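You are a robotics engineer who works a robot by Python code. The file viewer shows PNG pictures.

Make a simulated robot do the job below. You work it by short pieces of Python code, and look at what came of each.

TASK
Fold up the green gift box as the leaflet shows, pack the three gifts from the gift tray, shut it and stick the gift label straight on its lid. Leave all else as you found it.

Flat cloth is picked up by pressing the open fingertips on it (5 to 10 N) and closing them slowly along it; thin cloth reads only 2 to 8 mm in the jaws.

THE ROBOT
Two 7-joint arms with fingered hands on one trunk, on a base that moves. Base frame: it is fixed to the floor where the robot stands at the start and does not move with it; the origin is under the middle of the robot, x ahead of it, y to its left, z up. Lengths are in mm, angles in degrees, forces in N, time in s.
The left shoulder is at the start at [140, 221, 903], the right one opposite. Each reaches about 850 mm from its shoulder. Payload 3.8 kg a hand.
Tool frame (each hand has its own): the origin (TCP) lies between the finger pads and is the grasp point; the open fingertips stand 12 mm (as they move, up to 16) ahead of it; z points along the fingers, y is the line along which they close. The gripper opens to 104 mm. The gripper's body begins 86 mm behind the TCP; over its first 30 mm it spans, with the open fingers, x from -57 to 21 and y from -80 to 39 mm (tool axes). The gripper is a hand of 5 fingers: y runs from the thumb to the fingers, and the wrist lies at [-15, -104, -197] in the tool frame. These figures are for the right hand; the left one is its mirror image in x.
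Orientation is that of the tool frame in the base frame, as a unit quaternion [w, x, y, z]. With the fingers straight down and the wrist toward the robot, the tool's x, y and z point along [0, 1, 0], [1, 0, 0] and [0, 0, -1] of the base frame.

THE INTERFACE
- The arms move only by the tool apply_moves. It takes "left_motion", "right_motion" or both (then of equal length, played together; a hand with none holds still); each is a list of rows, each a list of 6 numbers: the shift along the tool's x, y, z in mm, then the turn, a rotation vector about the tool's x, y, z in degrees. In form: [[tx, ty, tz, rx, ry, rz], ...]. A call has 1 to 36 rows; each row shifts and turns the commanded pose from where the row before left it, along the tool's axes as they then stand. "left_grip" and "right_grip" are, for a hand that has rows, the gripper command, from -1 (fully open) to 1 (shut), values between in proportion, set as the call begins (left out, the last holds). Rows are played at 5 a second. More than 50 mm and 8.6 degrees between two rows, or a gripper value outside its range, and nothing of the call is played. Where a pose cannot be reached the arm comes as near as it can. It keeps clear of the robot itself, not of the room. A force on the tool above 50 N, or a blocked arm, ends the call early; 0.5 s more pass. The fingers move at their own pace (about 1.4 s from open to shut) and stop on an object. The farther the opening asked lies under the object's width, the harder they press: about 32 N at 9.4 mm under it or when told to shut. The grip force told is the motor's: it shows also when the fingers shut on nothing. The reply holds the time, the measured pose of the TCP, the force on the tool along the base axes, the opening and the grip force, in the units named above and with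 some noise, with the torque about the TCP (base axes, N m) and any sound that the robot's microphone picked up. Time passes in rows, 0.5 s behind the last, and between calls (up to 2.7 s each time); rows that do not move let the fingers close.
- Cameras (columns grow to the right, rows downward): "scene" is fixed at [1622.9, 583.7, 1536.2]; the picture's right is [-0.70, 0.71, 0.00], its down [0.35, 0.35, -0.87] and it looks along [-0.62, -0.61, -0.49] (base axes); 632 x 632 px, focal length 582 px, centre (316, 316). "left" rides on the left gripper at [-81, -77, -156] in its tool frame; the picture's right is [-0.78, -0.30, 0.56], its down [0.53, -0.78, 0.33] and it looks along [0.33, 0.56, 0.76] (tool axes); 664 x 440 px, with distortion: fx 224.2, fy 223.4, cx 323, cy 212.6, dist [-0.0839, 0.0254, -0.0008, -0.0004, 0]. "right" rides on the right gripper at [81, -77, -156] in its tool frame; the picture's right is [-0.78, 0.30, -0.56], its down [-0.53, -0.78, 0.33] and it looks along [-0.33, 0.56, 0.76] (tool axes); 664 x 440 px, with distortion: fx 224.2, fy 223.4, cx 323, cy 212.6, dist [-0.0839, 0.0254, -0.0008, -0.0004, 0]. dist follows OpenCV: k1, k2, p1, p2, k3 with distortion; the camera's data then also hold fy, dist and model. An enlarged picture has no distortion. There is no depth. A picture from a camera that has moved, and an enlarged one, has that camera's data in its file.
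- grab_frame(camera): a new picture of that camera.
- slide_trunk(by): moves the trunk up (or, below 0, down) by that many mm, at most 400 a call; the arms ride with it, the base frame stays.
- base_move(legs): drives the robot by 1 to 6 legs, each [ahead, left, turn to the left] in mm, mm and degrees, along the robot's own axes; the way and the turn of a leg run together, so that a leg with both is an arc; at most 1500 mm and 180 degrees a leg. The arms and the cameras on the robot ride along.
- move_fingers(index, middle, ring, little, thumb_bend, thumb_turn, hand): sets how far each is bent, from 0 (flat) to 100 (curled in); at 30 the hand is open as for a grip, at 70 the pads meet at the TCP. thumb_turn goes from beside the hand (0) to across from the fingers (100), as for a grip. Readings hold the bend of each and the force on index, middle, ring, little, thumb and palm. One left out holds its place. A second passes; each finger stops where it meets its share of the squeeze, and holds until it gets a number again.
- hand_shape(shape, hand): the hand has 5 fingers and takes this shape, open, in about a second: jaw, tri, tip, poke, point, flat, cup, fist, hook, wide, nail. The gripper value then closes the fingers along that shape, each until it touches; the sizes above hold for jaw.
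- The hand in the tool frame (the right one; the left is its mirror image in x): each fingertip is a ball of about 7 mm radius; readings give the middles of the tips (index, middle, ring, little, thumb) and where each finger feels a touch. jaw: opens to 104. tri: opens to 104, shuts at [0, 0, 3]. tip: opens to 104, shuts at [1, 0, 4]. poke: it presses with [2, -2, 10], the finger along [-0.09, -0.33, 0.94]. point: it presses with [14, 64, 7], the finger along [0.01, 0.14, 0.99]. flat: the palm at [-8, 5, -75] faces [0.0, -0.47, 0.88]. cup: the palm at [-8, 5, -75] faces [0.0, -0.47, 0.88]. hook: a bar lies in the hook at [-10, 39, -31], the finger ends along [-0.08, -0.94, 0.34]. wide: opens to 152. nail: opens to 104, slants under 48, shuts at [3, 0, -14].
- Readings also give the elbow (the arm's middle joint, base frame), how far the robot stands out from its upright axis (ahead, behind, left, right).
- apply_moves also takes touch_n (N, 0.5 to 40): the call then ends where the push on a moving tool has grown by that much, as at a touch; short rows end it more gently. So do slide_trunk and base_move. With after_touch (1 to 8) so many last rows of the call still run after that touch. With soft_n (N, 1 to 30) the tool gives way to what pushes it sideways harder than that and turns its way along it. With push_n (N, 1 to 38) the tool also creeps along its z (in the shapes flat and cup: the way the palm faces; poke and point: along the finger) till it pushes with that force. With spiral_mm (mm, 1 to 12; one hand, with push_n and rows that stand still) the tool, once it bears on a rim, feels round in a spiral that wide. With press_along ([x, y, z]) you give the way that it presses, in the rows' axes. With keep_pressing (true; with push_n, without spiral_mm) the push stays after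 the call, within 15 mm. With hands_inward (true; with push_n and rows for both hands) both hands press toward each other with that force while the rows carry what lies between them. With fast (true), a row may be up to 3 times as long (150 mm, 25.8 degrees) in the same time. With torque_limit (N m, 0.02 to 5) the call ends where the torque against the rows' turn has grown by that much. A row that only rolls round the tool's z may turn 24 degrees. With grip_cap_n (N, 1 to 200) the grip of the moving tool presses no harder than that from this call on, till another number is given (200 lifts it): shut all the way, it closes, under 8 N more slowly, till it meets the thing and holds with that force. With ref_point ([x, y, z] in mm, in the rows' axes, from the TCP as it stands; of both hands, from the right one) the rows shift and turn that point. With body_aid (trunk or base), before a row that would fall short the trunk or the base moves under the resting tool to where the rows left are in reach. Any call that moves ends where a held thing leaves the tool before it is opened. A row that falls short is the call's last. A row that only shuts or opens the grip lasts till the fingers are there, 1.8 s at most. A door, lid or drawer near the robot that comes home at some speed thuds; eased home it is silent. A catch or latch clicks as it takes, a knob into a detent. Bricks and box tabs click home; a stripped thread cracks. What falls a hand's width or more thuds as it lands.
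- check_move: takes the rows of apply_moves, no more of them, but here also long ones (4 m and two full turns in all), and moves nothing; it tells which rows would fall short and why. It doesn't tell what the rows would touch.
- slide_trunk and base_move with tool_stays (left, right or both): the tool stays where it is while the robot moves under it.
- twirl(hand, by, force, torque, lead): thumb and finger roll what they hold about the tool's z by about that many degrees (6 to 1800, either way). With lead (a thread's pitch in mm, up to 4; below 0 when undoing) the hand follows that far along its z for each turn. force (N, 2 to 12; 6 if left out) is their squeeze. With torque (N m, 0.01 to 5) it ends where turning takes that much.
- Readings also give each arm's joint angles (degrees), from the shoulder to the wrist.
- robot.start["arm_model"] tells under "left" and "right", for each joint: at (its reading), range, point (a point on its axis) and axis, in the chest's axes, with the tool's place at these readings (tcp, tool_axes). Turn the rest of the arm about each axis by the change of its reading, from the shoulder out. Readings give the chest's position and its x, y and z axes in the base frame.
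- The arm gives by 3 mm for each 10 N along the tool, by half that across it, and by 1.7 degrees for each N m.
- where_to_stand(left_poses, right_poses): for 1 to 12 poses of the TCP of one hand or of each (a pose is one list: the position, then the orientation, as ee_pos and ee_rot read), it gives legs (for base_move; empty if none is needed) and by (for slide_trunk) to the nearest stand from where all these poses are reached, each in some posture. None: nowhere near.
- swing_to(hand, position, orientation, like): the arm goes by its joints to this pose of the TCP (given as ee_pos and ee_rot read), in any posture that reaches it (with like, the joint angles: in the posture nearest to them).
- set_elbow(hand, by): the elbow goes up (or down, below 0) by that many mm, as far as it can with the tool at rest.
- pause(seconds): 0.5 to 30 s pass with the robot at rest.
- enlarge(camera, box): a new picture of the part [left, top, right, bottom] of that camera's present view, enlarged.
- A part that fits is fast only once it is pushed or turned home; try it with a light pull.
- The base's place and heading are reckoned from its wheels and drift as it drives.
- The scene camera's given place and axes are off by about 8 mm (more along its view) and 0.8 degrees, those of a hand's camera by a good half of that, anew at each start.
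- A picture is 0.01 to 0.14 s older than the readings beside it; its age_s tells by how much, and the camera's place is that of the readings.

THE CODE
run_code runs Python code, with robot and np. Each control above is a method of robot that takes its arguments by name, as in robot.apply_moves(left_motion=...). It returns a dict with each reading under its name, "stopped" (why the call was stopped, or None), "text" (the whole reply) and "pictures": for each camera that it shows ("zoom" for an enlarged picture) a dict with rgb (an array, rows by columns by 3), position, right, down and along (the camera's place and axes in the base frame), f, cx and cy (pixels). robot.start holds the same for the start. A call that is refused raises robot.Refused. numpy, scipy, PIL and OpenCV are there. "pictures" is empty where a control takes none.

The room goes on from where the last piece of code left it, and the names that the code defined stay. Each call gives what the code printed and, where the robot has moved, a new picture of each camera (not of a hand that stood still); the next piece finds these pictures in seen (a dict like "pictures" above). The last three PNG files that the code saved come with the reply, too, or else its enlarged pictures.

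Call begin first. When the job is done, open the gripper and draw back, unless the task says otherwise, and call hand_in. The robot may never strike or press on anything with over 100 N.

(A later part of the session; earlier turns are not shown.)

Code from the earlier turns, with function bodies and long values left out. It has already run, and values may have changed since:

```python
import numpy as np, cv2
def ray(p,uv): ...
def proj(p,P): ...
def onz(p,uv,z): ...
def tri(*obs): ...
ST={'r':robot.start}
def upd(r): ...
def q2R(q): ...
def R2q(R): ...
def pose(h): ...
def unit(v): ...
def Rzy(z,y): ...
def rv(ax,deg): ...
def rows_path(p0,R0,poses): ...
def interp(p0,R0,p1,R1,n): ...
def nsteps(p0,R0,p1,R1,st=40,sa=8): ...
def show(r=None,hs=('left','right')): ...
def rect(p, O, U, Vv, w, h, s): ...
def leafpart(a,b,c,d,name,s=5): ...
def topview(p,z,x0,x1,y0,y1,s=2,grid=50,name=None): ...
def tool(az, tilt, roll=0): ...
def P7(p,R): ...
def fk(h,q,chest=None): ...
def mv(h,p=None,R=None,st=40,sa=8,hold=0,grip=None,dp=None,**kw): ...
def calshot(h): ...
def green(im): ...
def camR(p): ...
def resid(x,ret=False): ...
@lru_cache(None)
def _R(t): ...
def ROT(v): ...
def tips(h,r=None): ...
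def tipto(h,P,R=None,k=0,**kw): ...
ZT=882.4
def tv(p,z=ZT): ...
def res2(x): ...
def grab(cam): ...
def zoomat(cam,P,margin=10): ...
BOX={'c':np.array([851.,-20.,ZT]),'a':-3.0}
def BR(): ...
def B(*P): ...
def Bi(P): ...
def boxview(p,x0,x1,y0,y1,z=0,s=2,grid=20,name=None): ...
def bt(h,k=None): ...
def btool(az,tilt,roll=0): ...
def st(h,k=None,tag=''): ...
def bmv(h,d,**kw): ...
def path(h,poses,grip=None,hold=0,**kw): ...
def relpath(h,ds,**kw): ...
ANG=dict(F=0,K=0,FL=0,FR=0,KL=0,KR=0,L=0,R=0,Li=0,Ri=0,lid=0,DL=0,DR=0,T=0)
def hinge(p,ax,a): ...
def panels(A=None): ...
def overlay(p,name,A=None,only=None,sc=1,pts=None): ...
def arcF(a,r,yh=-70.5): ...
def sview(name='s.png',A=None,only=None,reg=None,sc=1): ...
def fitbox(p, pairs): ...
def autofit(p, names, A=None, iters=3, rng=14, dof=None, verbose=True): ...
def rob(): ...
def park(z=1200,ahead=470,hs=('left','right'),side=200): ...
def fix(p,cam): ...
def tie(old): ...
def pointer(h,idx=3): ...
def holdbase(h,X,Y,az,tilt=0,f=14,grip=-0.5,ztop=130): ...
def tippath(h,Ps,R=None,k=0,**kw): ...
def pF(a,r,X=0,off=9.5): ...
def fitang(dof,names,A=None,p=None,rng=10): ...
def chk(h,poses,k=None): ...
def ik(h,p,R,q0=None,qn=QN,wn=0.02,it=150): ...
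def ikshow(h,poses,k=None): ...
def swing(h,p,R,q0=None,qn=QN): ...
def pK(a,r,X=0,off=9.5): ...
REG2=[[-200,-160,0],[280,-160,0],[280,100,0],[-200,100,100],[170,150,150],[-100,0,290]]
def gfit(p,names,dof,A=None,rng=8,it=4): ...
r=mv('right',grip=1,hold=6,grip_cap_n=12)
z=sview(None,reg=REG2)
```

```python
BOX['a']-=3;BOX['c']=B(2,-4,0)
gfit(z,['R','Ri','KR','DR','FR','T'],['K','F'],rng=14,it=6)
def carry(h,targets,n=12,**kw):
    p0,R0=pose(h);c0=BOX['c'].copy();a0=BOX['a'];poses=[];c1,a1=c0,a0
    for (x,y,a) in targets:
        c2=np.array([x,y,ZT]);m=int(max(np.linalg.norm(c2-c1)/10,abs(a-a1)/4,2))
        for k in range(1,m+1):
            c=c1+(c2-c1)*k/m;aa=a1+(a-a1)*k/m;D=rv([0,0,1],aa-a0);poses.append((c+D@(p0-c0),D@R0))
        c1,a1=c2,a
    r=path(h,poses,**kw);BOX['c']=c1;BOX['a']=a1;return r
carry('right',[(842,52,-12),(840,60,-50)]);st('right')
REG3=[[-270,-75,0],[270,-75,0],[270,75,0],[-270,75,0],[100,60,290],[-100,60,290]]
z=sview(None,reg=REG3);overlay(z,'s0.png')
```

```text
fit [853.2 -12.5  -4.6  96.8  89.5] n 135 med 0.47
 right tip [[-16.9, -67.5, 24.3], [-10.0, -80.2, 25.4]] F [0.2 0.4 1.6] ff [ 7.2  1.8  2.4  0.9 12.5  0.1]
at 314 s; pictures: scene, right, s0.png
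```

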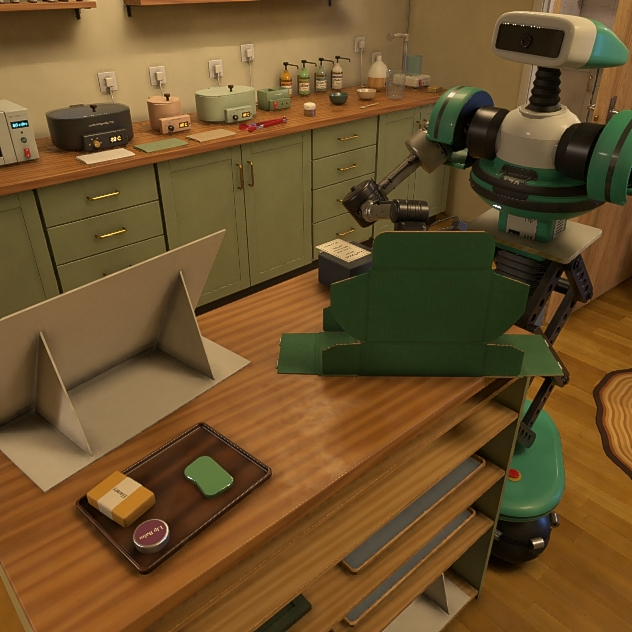

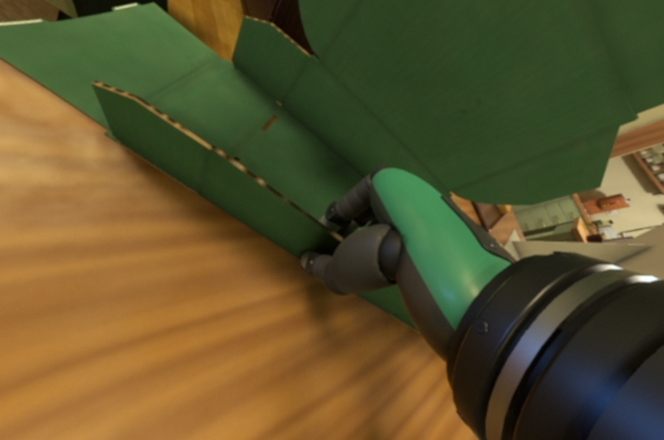

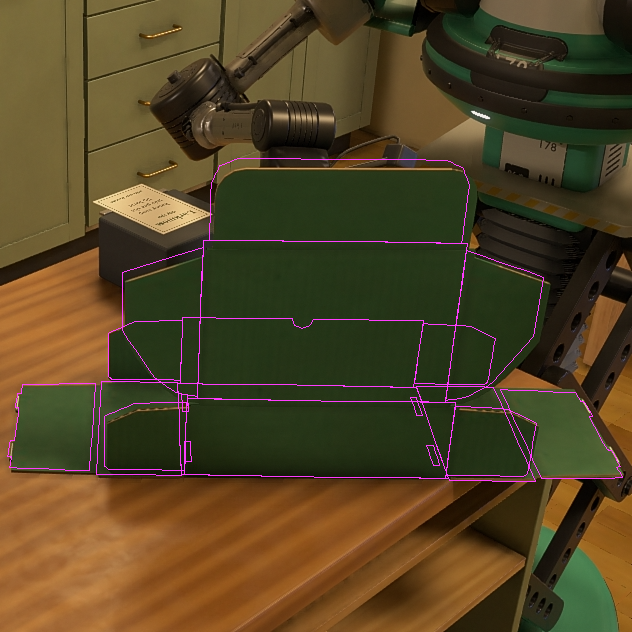

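```python
carry('right',[(838,60,-93.5)]);st('right');print(ST['r']['right_joint angles'],ST['r']['right_elbow'])
z=sview(None,reg=REG3);gfit(z,['R','Ri','KR','DR','T','Li','L','KL','K'],['K','lid','L'],dict(K=93),rng=10,it=5);overlay(z,'s0.png')
```

```text
right tip [[-18.6, -67.6, 25.0], [-11.9, -80.3, 26.1]] F [0.5 0.1 0.2] ff [ 7.4  1.6  1.9  0.4 11.3  0. ]  
[50.9, 6.8, -61.1, 101.9, 11.9, -97.7, 60.1] [533.4, -222.1, 991.7]
fit [840.2  59.4 -93.9  89.6   1.4   1.3] n 187 med 0.55
at 316 s; pictures: scene, right, s0.png
```

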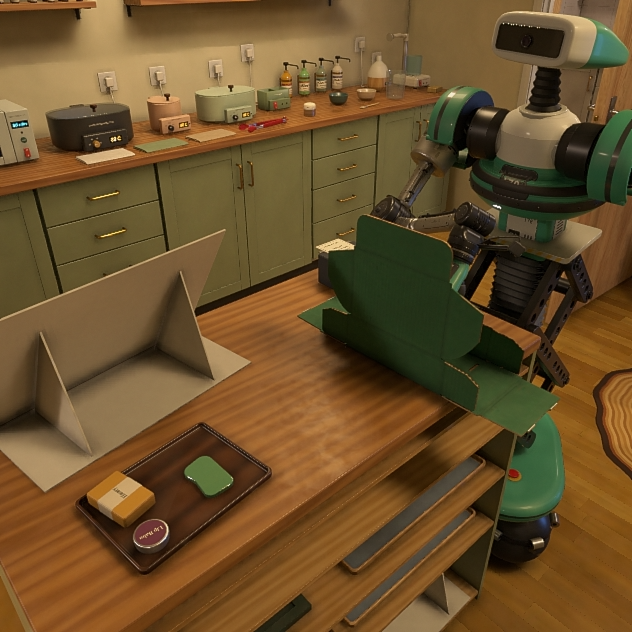

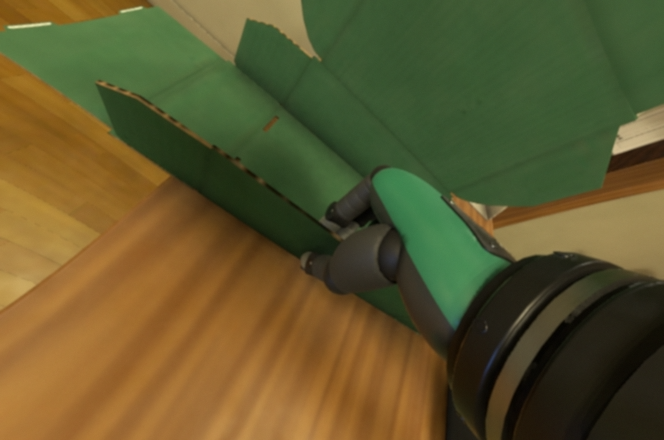

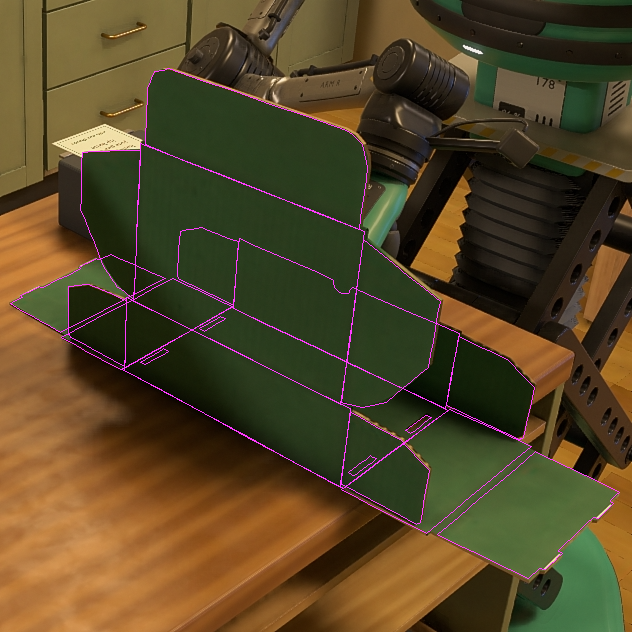

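```python
ANG.update(K=90,lid=0,L=0,F=90)
r=upd(robot.set_elbow(hand='right',by=110));print(r['right_elbow'],r['right_joint angles'])
upd(robot.apply_moves(right_motion=[[0]*6]*5,push_n=9,keep_pressing=True));st('right')
upd(robot.move_fingers(hand='left',index=20));upd(robot.pause(seconds=1));print(ST['r']['left_fingertips'])
def pegR(s,phi=25,tilt=-33,lean=12): return rv(BR()[:,1],s*lean)@btool(90+s*phi,tilt)
def pE(s,t,a,r,z=42,off=9.5):
    a=np.radians(a);return np.array([s*(112+r*np.cos(a)+off*np.sin(a)),t*(73.2-r*np.sin(a)+off*np.cos(a)),z])
Rp=pegR(-1)
ikshow('left',[((-200,95,150),Rp),((-180,95,42),Rp),(pE(-1,1,125,50),Rp),(pE(-1,-1,0,58),Rp),(pE(-1,-1,125,50),Rp)],k=0)
chk('left',[((-215,95,150),Rp),((-190,95,42),Rp),(pE(-1,1,60,55),Rp),(pE(-1,1,125,50),Rp),(pE(-1,-1,0,58),Rp),(pE(-1,-1,125,50),Rp)],k=0)
```

```text
[591.6, -261.4, 1104.9] [78.2, 14.7, -86.9, 101.7, 36.7, -87.0, 83.1]
 right tip [[-16.3, -69.6, 23.8], [-10.5, -82.4, 24.5]] F [ 0.2 -0.1  9.7] ff [ 8.6  1.9  2.6  0.5 13.   0.1]  
[[-6.9, 35.6, -5.1], [10.1, -7.1, -57.4], [25.1, -8.9, -63.3], [37.3, -9.7, -67.0], [-20.5, 18.4, -19.9]]
[  90.   21.  -38.   28.   56. -103.  -24.] err 0 0 elbow [ 630.  311. 1188.] wrist [ 951.  327. 1259.]
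[ 77.  22. -39.  34.  57. -94. -22.] err 0 0 elbow [ 622.  315. 1126.] wrist [ 950.  307. 1151.]
[  62.   29.  -39.   73.   61. -100.    2.] err 0 0 elbow [ 586.  351. 1063.] wrist [ 876.  223. 1151.]
[  41.   50.  -26.  103.   72. -101.    6.] err 0 0 elbow [ 494.  450. 1046.] wrist [ 772.  309. 1151.]
[  54.   36.  -36.   90.   65. -102.   10.] err 0 0 elbow [ 555.  385. 1044.] wrist [ 822.  226. 1151.]
every row is in reach
at 322 s; pictures: scene, left
```

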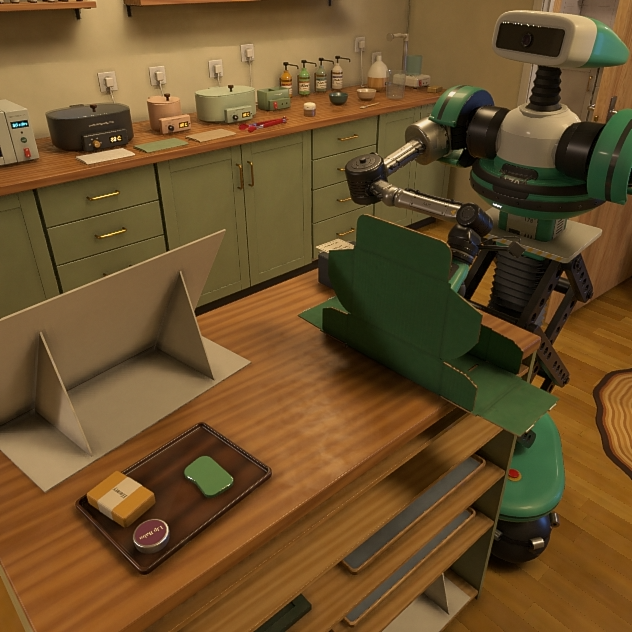

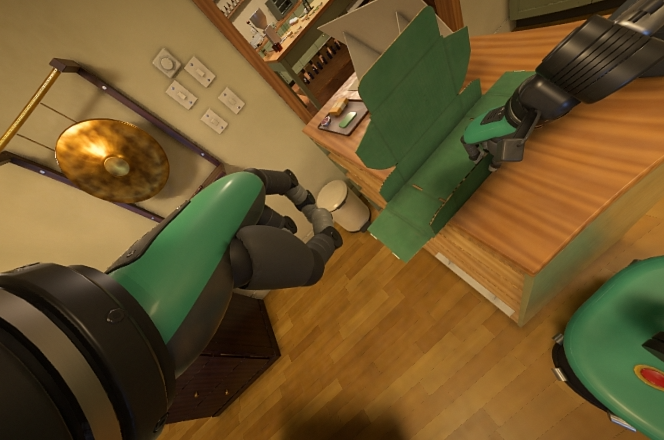

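```python
def settle(h,n=8):
    for i in range(n):
        a=np.array(ST['r'][h+'_fingertips']);upd(robot.pause(seconds=0.6))
        if np.abs(np.array(ST['r'][h+'_fingertips'])-a).max()<2.0:break
    print(h,ST['r'][h+'_fingertips'],ST['r'][h+'_bend'])
settle('left')
tipto('left',B(-230,40,150),Rp);tipto('left',B(-215,95,42),Rp,st=25);st('left',0)
tipto('left',B(-174,92,42),Rp,st=10);st('left',0);print(ST['r']['left_joint angles'])
REGL=[[-270,-75,0],[0,-75,0],[0,75,0],[-270,75,0],[-100,60,220],[-200,-70,150]]
z=sview(None,reg=REGL);overlay(z,'s.png',pts=[bt('left',0)])
```

```text
left [[-7.6, 72.6, -3.7], [10.1, -7.1, -57.4], [25.1, -8.9, -63.3], [37.3, -9.7, -67.0], [-20.5, 18.4, -19.9]] [20.0, 100.0, 100.0, 100.0, 87.0, 86.0]
 left tip [-215.2   93.6   43.3] F [ 0.2  0.  -0.1] ff [0.1 0.1 0.  0.1 0.  0. ]  
 left tip [-173.9   93.4   42.2] F [0.6 0.5 0.2] ff [0.1 0.  0.  0.1 0.  0. ]  
[-66.3, 147.0, 45.1, 53.4, 138.2, -68.0, -20.3]
at 331 s; pictures: scene, left, s.png
```

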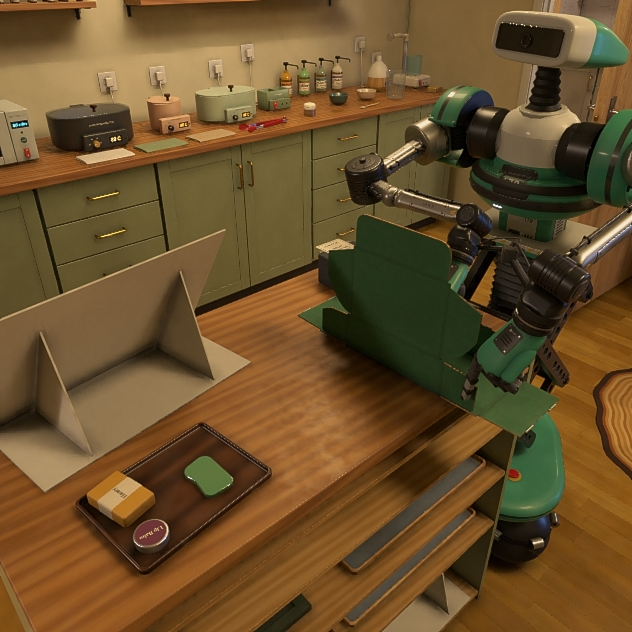

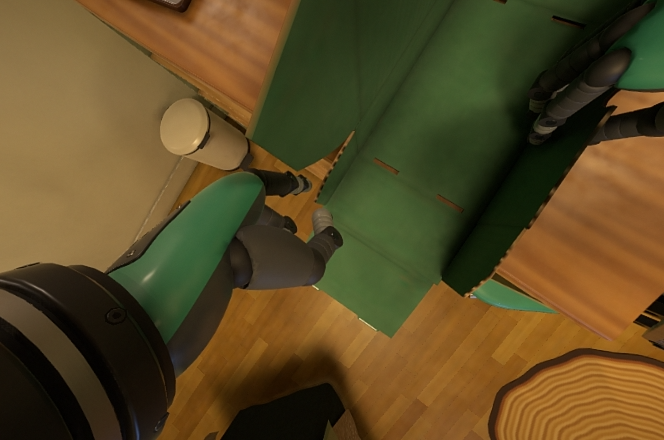

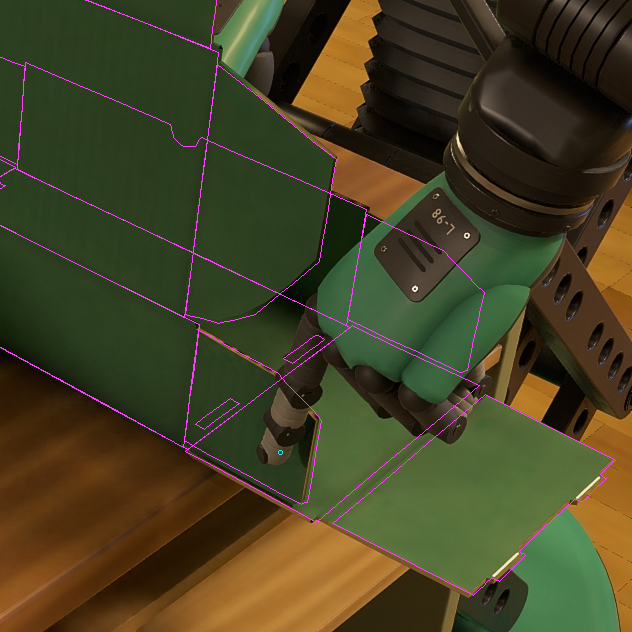

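```python
def arcE(s,t,a1=122,a0=0,z=42): return [pE(s,t,a,np.interp(a,[0,50,125],[60,54,50]),z) for a in np.linspace(a0,a1,int((a1-a0)/6)+2)]
t=np.array(ST['r']['left_fingertips'][0]);p0,R0=pose('left')
c=robot.check_move(left_motion=rows_path(p0,R0,[(B(P)-Rp@t,Rp) for P in arcE(-1,1)]))['text'].split('\n')[0];print(c)
if c.startswith('every'):
    tippath('left',arcE(-1,1));upd(robot.pause(seconds=1));st('left',0);st('right');print(ST['r']['left_joint angles'])
    overlay(grab('left'),'l.png',dict(KL=120),['K','base'],sc=1.5)
```

```text
every row is in reach
 left tip [-103.8   43.1   49. ] F [-21.8   3.2   9.6] ff [10.1  0.   0.   0.1 13.9  0. ]  
 right tip [[-13.3, -68.6, 18.3], [-7.6, -82.3, 18.6]] F [12.1 -0.7  7.3] ff [ 7.4  1.6  2.   0.3 12.9  0. ]  
[-53.8, 140.8, 40.9, 84.4, 130.7, -55.1, -0.9]
at 337 s; pictures: scene, right, left, l.png
```

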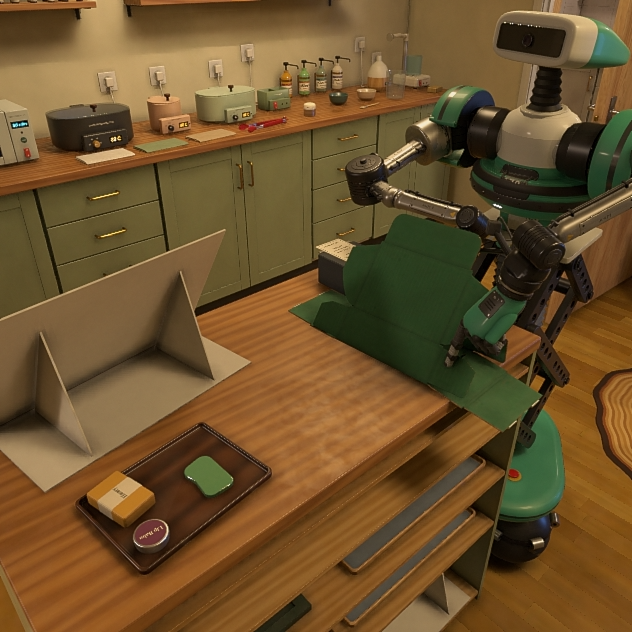

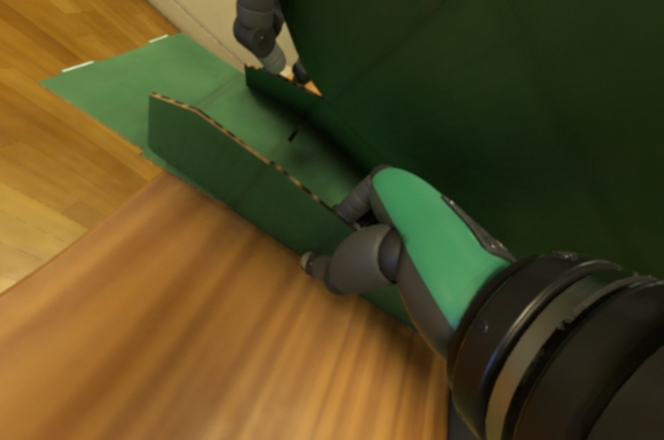

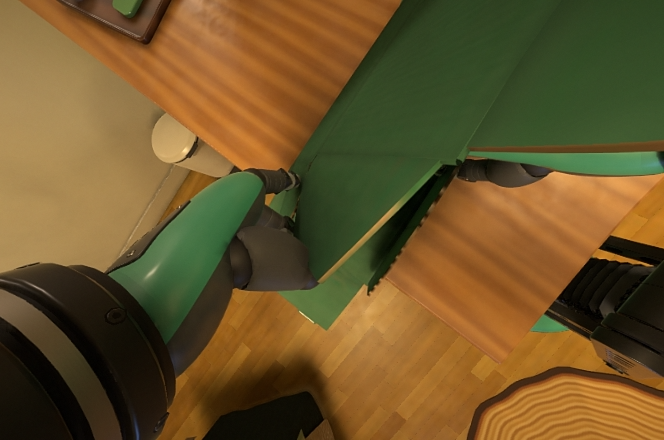

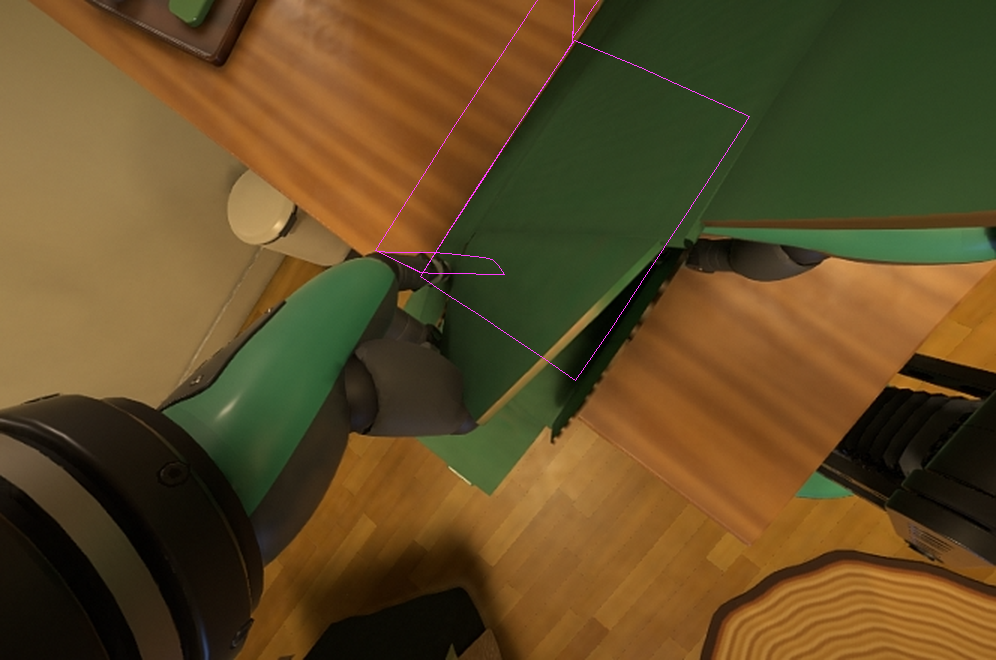

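```python
A_=arcE(-1,1);relpath('left',[a-A_[-1] for a in A_[::-1][1:]]);st('left',0)
bmv('left',[-50,10,20],st=15);upd(robot.pause(seconds=2));st('left',0);st('right')
z=sview(None,reg=REG3);gfit(z,['R','Ri','KR','DR','T','Li','L','K'],['K','lid'],dict(K=100),rng=16,it=6);overlay(z,'s0.png')
overlay(grab('left'),'l.png',None,None,sc=1.5)
```

```text
left tip [-109.4   39.6   49. ] F [-2.4  4.1  0.2] ff [4.6 0.1 0.  0.1 0.1 0.1] stopped in row 5 (left hand): the held thing left the tool; the commanded pose is now the  
 left tip [-157.3   42.7   67.8] F [-0.8 -0.3 -0.2] ff [0.1 0.  0.1 0.  0.1 0. ]  
 right tip [[-16.3, -70.1, 10.9], [-11.2, -82.7, 12.8]] F [ 0.1 -1.8  7.4] ff [ 6.9  1.6  2.2  2.  13.8  0.1]  
fit [837.7  51.  -92.5  92.5   2.3] n 119 med 1.08
at 342 s; pictures: scene, right, left, s0.png, l.png
```

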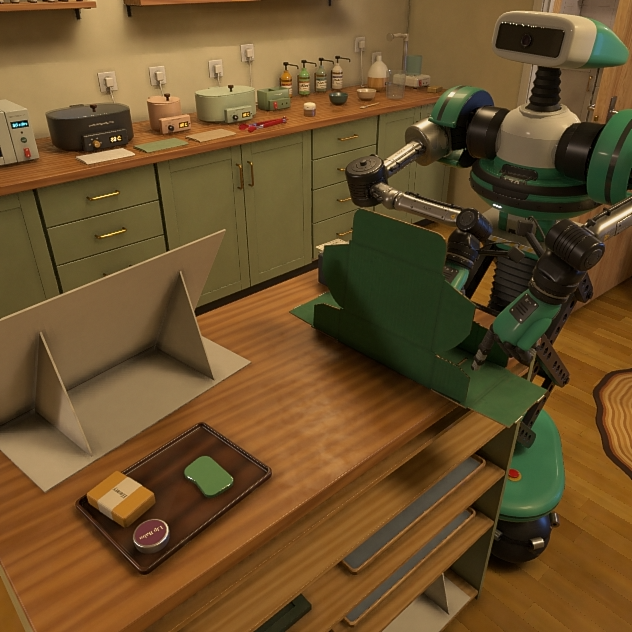

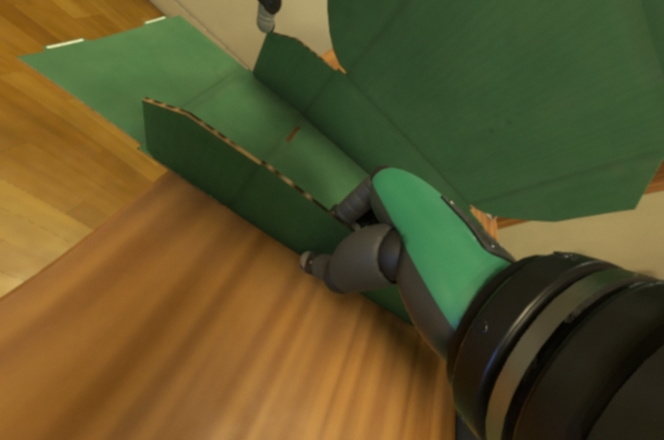

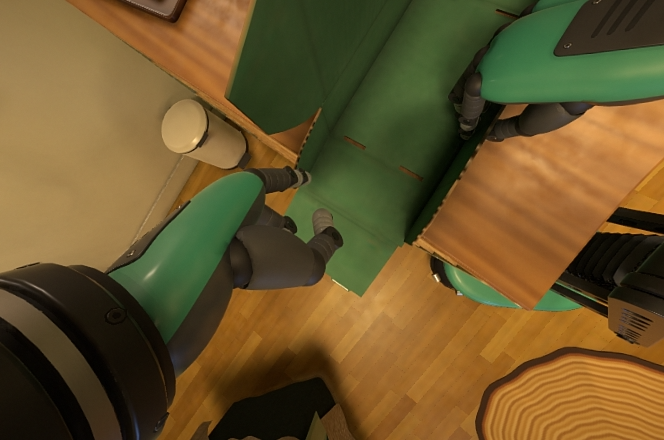

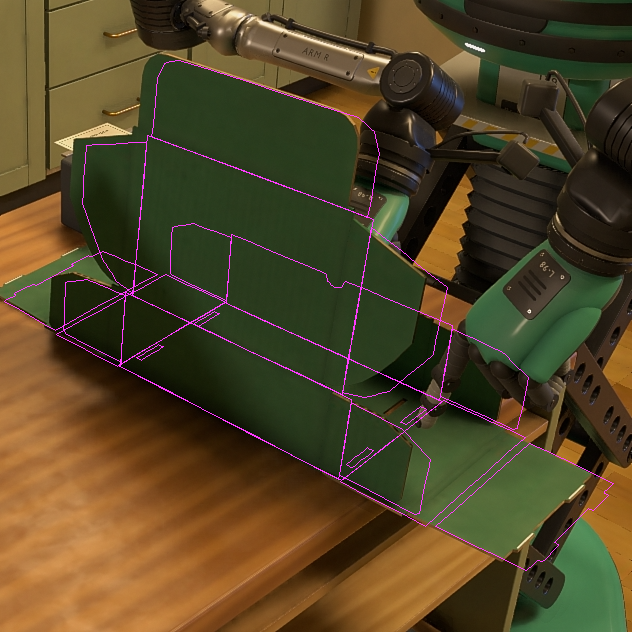

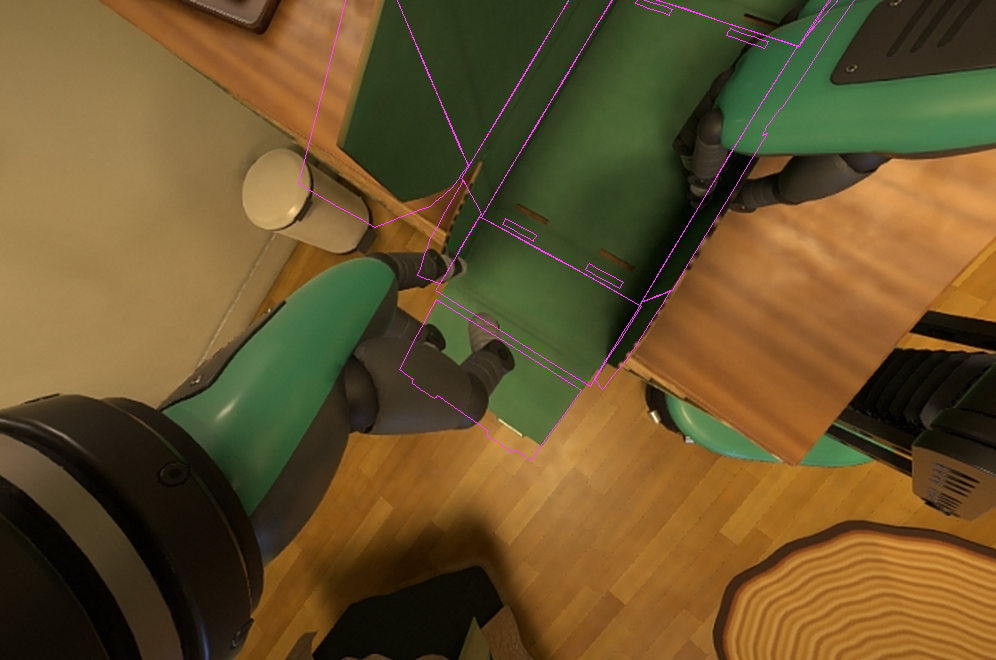

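```python
bmv('left',[-70,0,60],st=20)
mv('right',grip=0,hold=5,grip_cap_n=200);bmv('right',[0,0,110],st=20)
BOX['c']=np.array([838.,36.,ZT]);BOX['a']=-92.5
upd(robot.pause(seconds=2))
z=sview(None,reg=REG3);gfit(z,['R','Ri','KR','DR','T','Li','L','K'],['K','lid'],dict(K=95,lid=0),rng=16,it=6);overlay(z,'s0.png')
overlay(grab('left'),'l.png',None,None,sc=1.5)
```

```text
fit [836.8  32.5 -92.5  91.7   3.9] n 161 med 1.01
at 350 s; pictures: scene, right, left, s0.png, l.png
```

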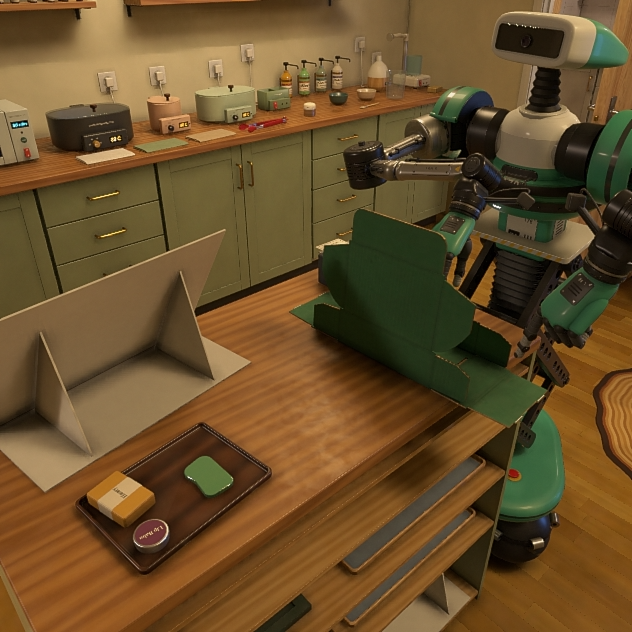

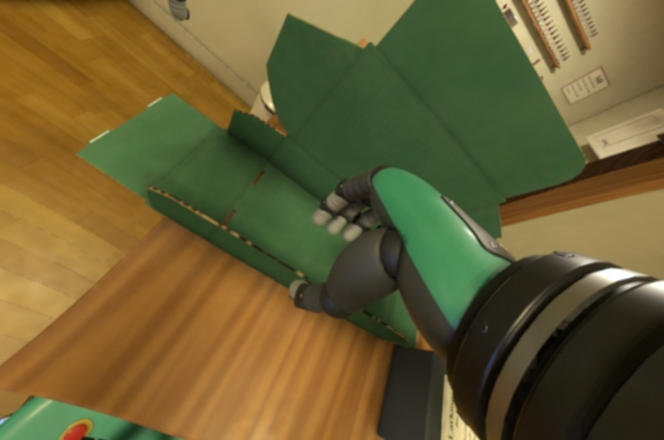

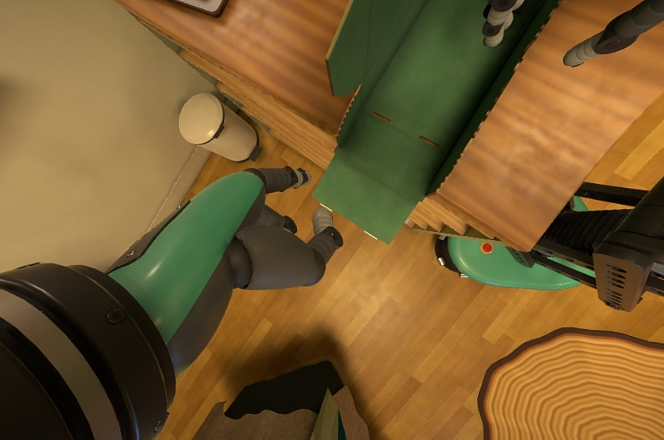

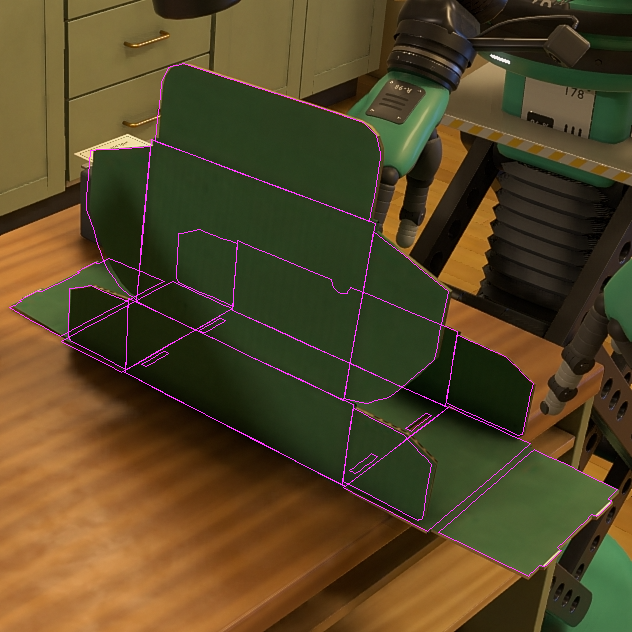

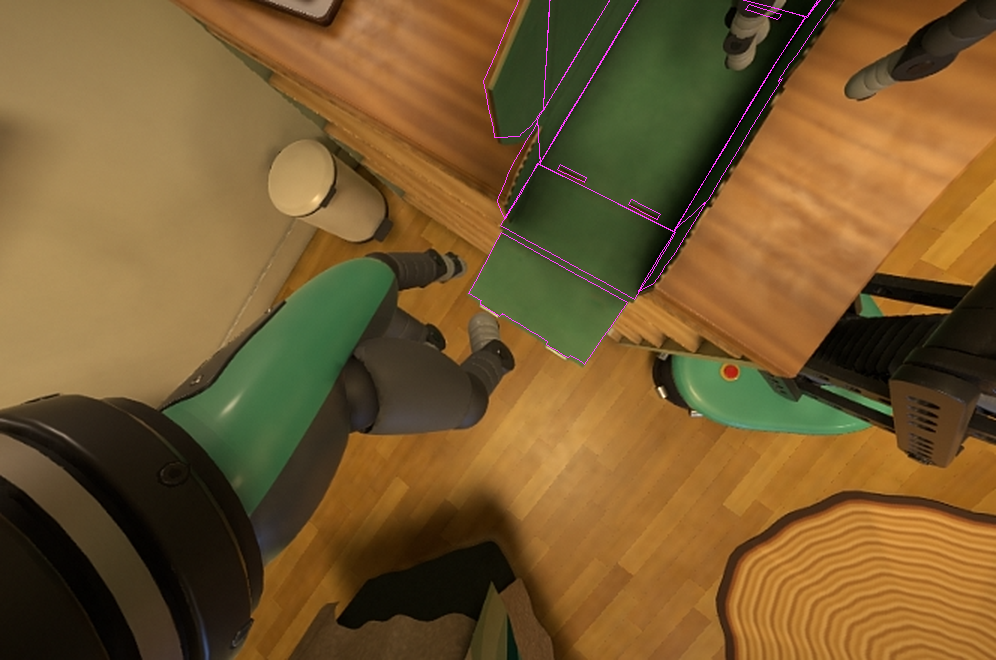

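```python
def propin(h,X,f=14,Y=-3):
    if ST['r'][h+'_shape']!='jaw':upd(robot.hand_shape(shape='jaw',hand=h))
    mv(h,B(X,Y-10,130),btool(90,0),grip=-0.3,grip_cap_n=200);mv(h,B(X,Y,100));mv(h,B(X,Y,24),st=15,touch_n=5);st(h)
    mv(h,grip=-1,hold=5);st(h)
    bmv(h,[0,0,-25],st=3,touch_n=3)
    upd(robot.apply_moves(**{h+'_motion':[[0]*6]*5},push_n=f,keep_pressing=True));st(h);print(ST['r'][h+'_elbow'])
propin('right',20)
tipto('left',B(-215,0,120),Rp)
z=sview(None,reg=REG3);gfit(z,['R','Ri','KR','DR','T','Li','L','K','FL'],['K','lid','F'],dict(K=92,lid=2),rng=10,it=5)
overlay(grab('left'),'l.png',None,['K','F','base'],sc=1.5)
```

```text
right tip [[15.9, 37.3, 23.6], [21.0, -45.8, 25.3]] F [-0.9  0.8  0.2] ff [0.  0.1 0.  0.  0.  0.1]  
 right tip [[15.4, 54.9, 24.5], [20.9, -62.7, 25.7]] F [ 0.4  0.2 -0.4] ff [0.  0.  0.  0.1 0.  0. ]  
 right tip [[14.9, 56.3, 8.8], [20.0, -61.6, 8.8]] F [ 1.9 -3.2 13.6] ff [ 0.  13.2  0.1  0.1  1.4  0. ]  
[580.3, -292.2, 1095.4]
fit [837.2  32.7 -92.5  91.    2.6  91.2] n 187 med 0.53
at 369 s; pictures: scene, right, left, l.png
```

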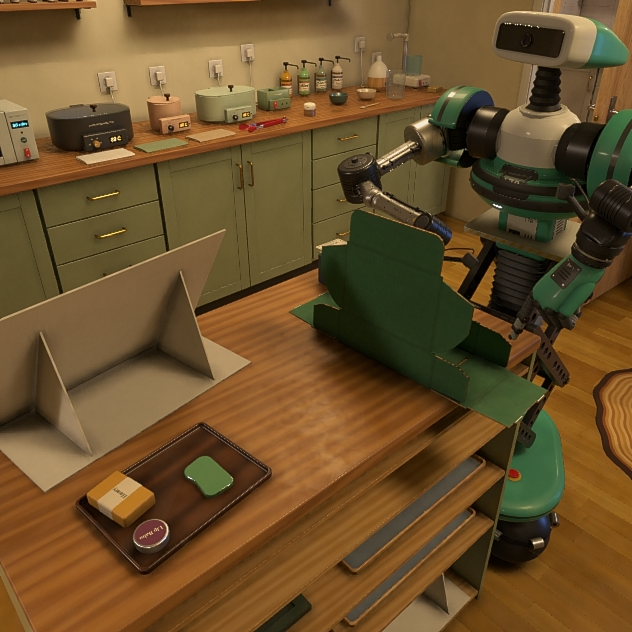

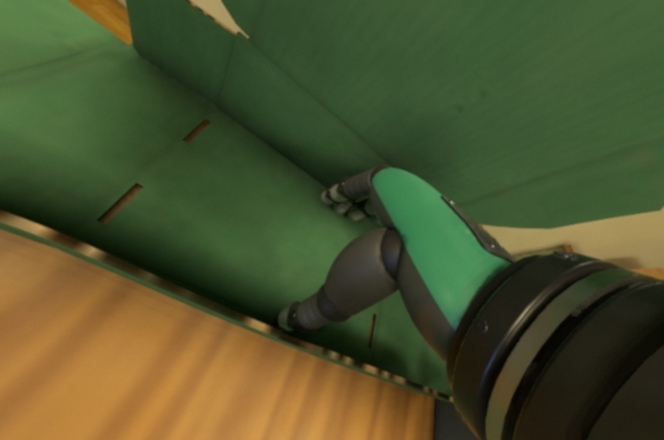

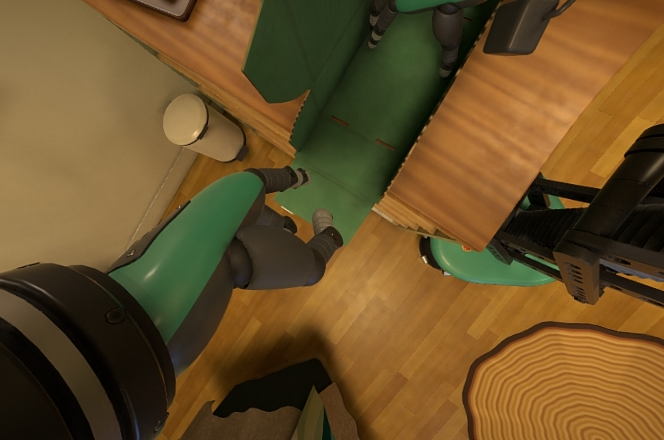

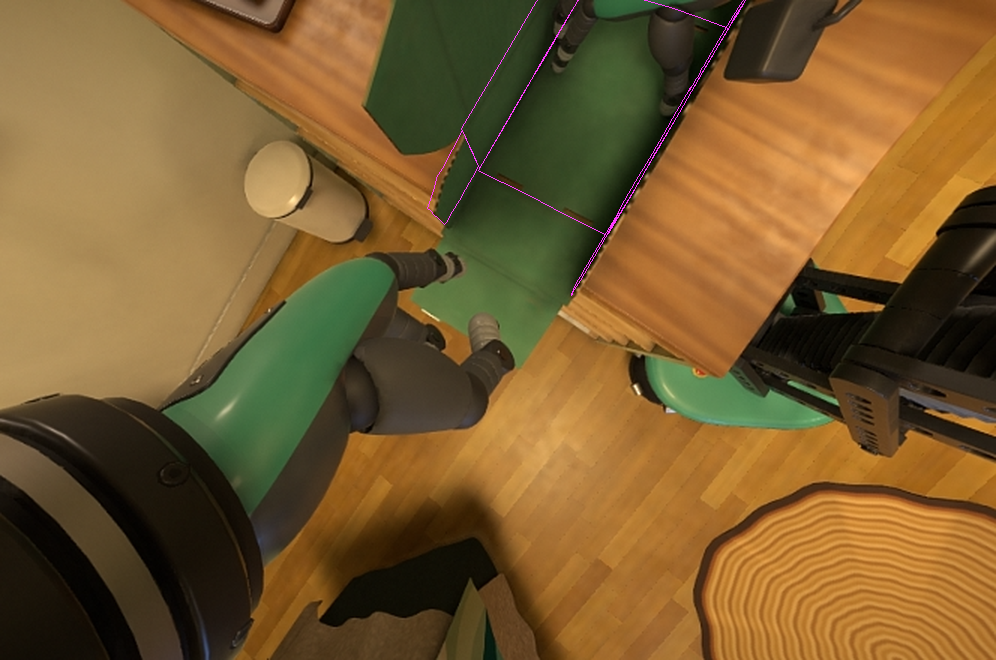

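```python
Rp=pegR(-1,25,-38,10)
tipto('left',B(-215,92,38),Rp,st=25);tipto('left',B(-174,90,38),Rp,st=10);st('left',0)
def earsteps(h,s,t,segs,z=38,tn=5):
    t0=np.array(ST['r'][h+'_fingertips'][0]);R0=pose(h)[1]
    for a0,a1 in segs:
        r=path(h,[(B(P)-R0@t0,R0) for P in arcE(s,t,a1,a0,z)],touch_n=tn);st(h,0,tag=str(a1))
        if r['stopped']:break
earsteps('left',-1,1,[(0,20),(20,40)])
overlay(grab('right'),'l.png',dict(KL=38),['K','F','base'],sc=1.5)
```

```text
left tip [-198.8   85.7   40.1] F [-0.2 -0.4  0. ] ff [0.1 0.  0.1 0.1 0.1 0. ]  
20 left tip [-166.3   60.9   39.7] F [-0.1  0.9  0.3] ff [0.9 0.  0.  0.  0.  0.1]  
40 left tip [-161.2   44.1   39.6] F [-0.7  2.4 -0.4] ff [2.4 0.  0.  0.  0.  0.1]
at 379 s; pictures: scene, left, l.png
```

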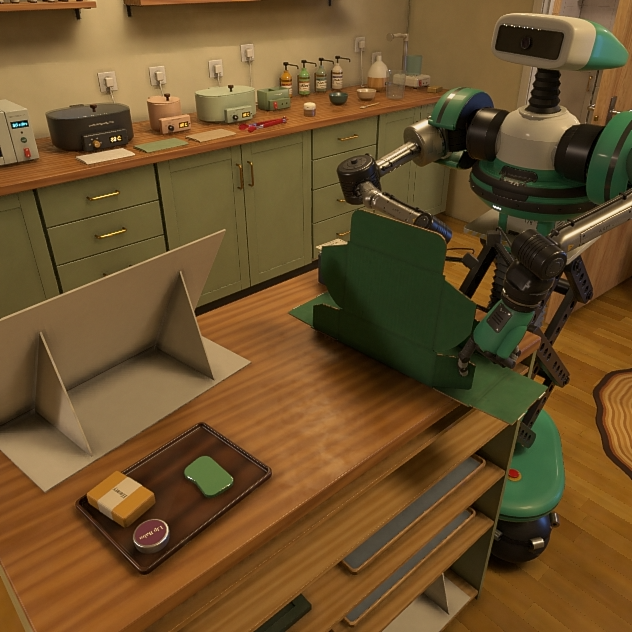

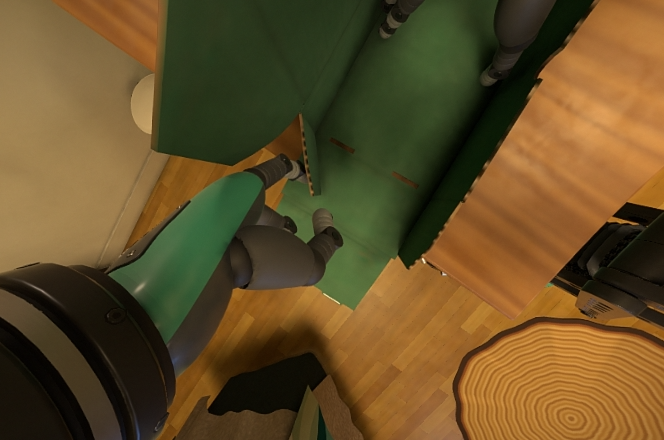

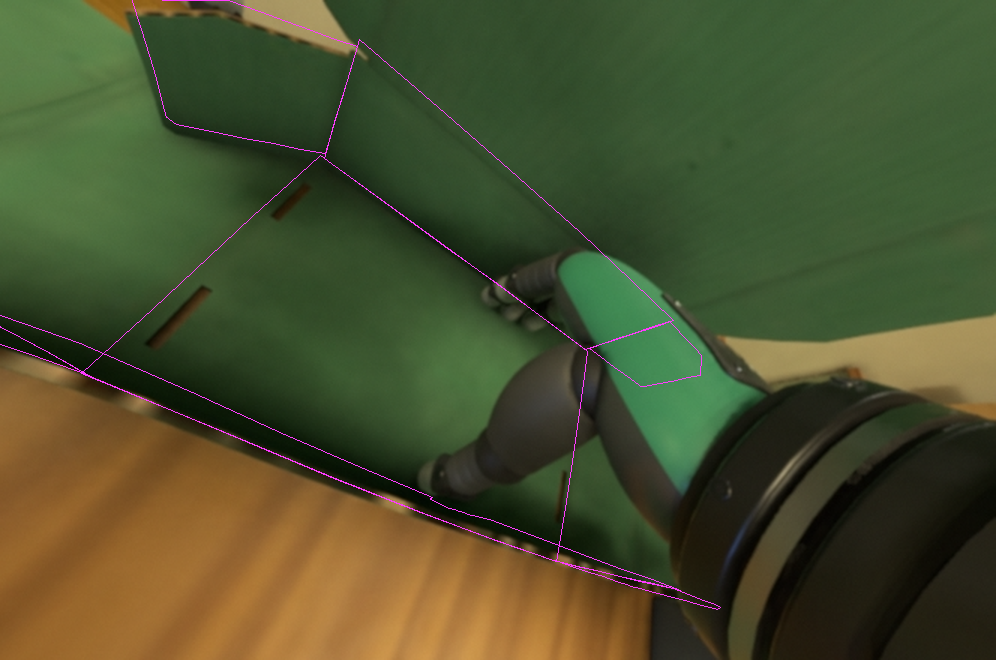

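```python
def earrel(h,s,t,segs,z=38,tn=4):
    for a0,a1 in segs:
        A_=arcE(s,t,a1,a0,z);r=relpath(h,[a-A_[0] for a in A_[1:]],touch_n=tn);st(h,0,tag=str(a1))
        if r['stopped']:break
earrel('left',-1,1,[(40,60),(60,80),(80,100),(100,122)]);st('right')
overlay(grab('right'),'l.png',dict(KL=118),['K','F','base'],sc=1.5)
```

```text
60 left tip [-144.7   30.6   44.4] F [-2.7  1.7 -0.2] ff [2.3 0.  0.1 0.  0.  0. ]  
80 left tip [-131.6   21.7   45. ] F [-3.6  2.1 -0.4] ff [2.7 0.  0.  0.1 0.  0. ]  
100 left tip [-107.8   16.2   45.4] F [-1.4  0.5 -0.2] ff [0.9 0.1 0.1 0.1 0.  0. ]  
122 left tip [-90.3  21.4  44.4] F [-2.5 -1.2 -0.3] ff [1.5 0.1 0.1 0.1 0.1 0. ]  
 right tip [[15.1, 54.2, 8.3], [19.1, -60.0, 8.2]] F [ 1.2 -2.7 14.5] ff [ 0.  11.4  0.1  0.   2.4  0. ]
at 388 s; pictures: scene, left, l.png
```

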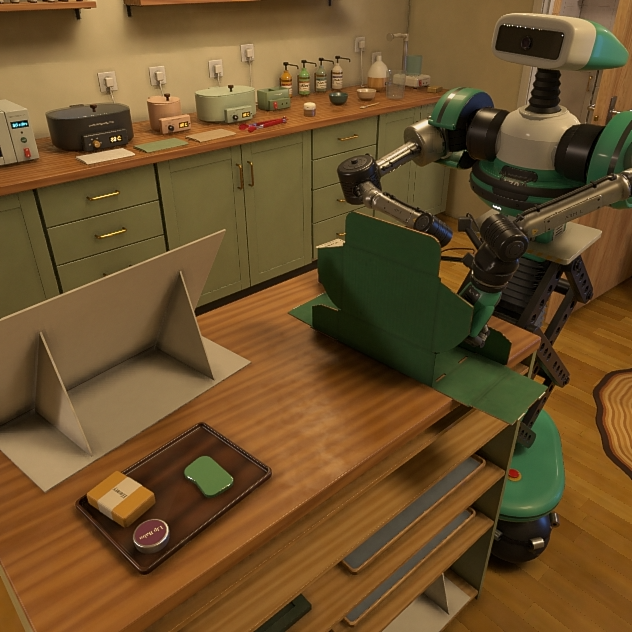

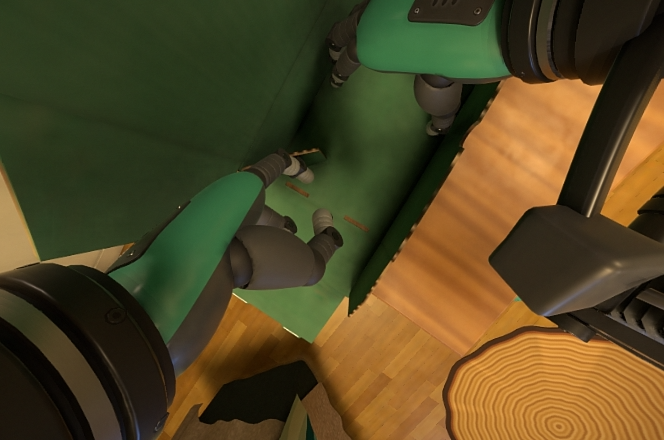

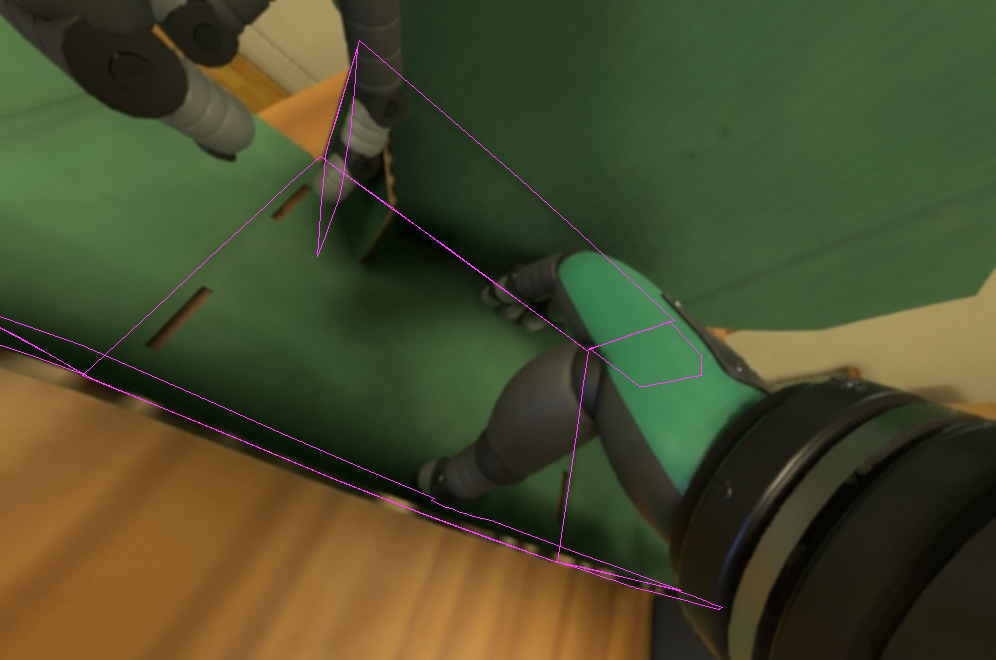

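```python
bmv('left',[-35,-5,0],st=6);bmv('left',[-35,0,0],st=10);upd(robot.pause(seconds=1));st('left',0)
zl=zoomat('left',B([[-200,-90,0],[-200,90,0],[-40,90,80],[-40,-90,80],[-120,90,80],[-40,0,0]]),0);overlay(zl,'l.png',dict(KL=90),['K','F','base','slot'],sc=1.5)
```

```text
left tip [-159.2   18.7   44.2] F [-0.5 -0.   0. ] ff [0.  0.  0.  0.1 0.  0.1]
at 395 s; pictures: scene, left, l.png
```

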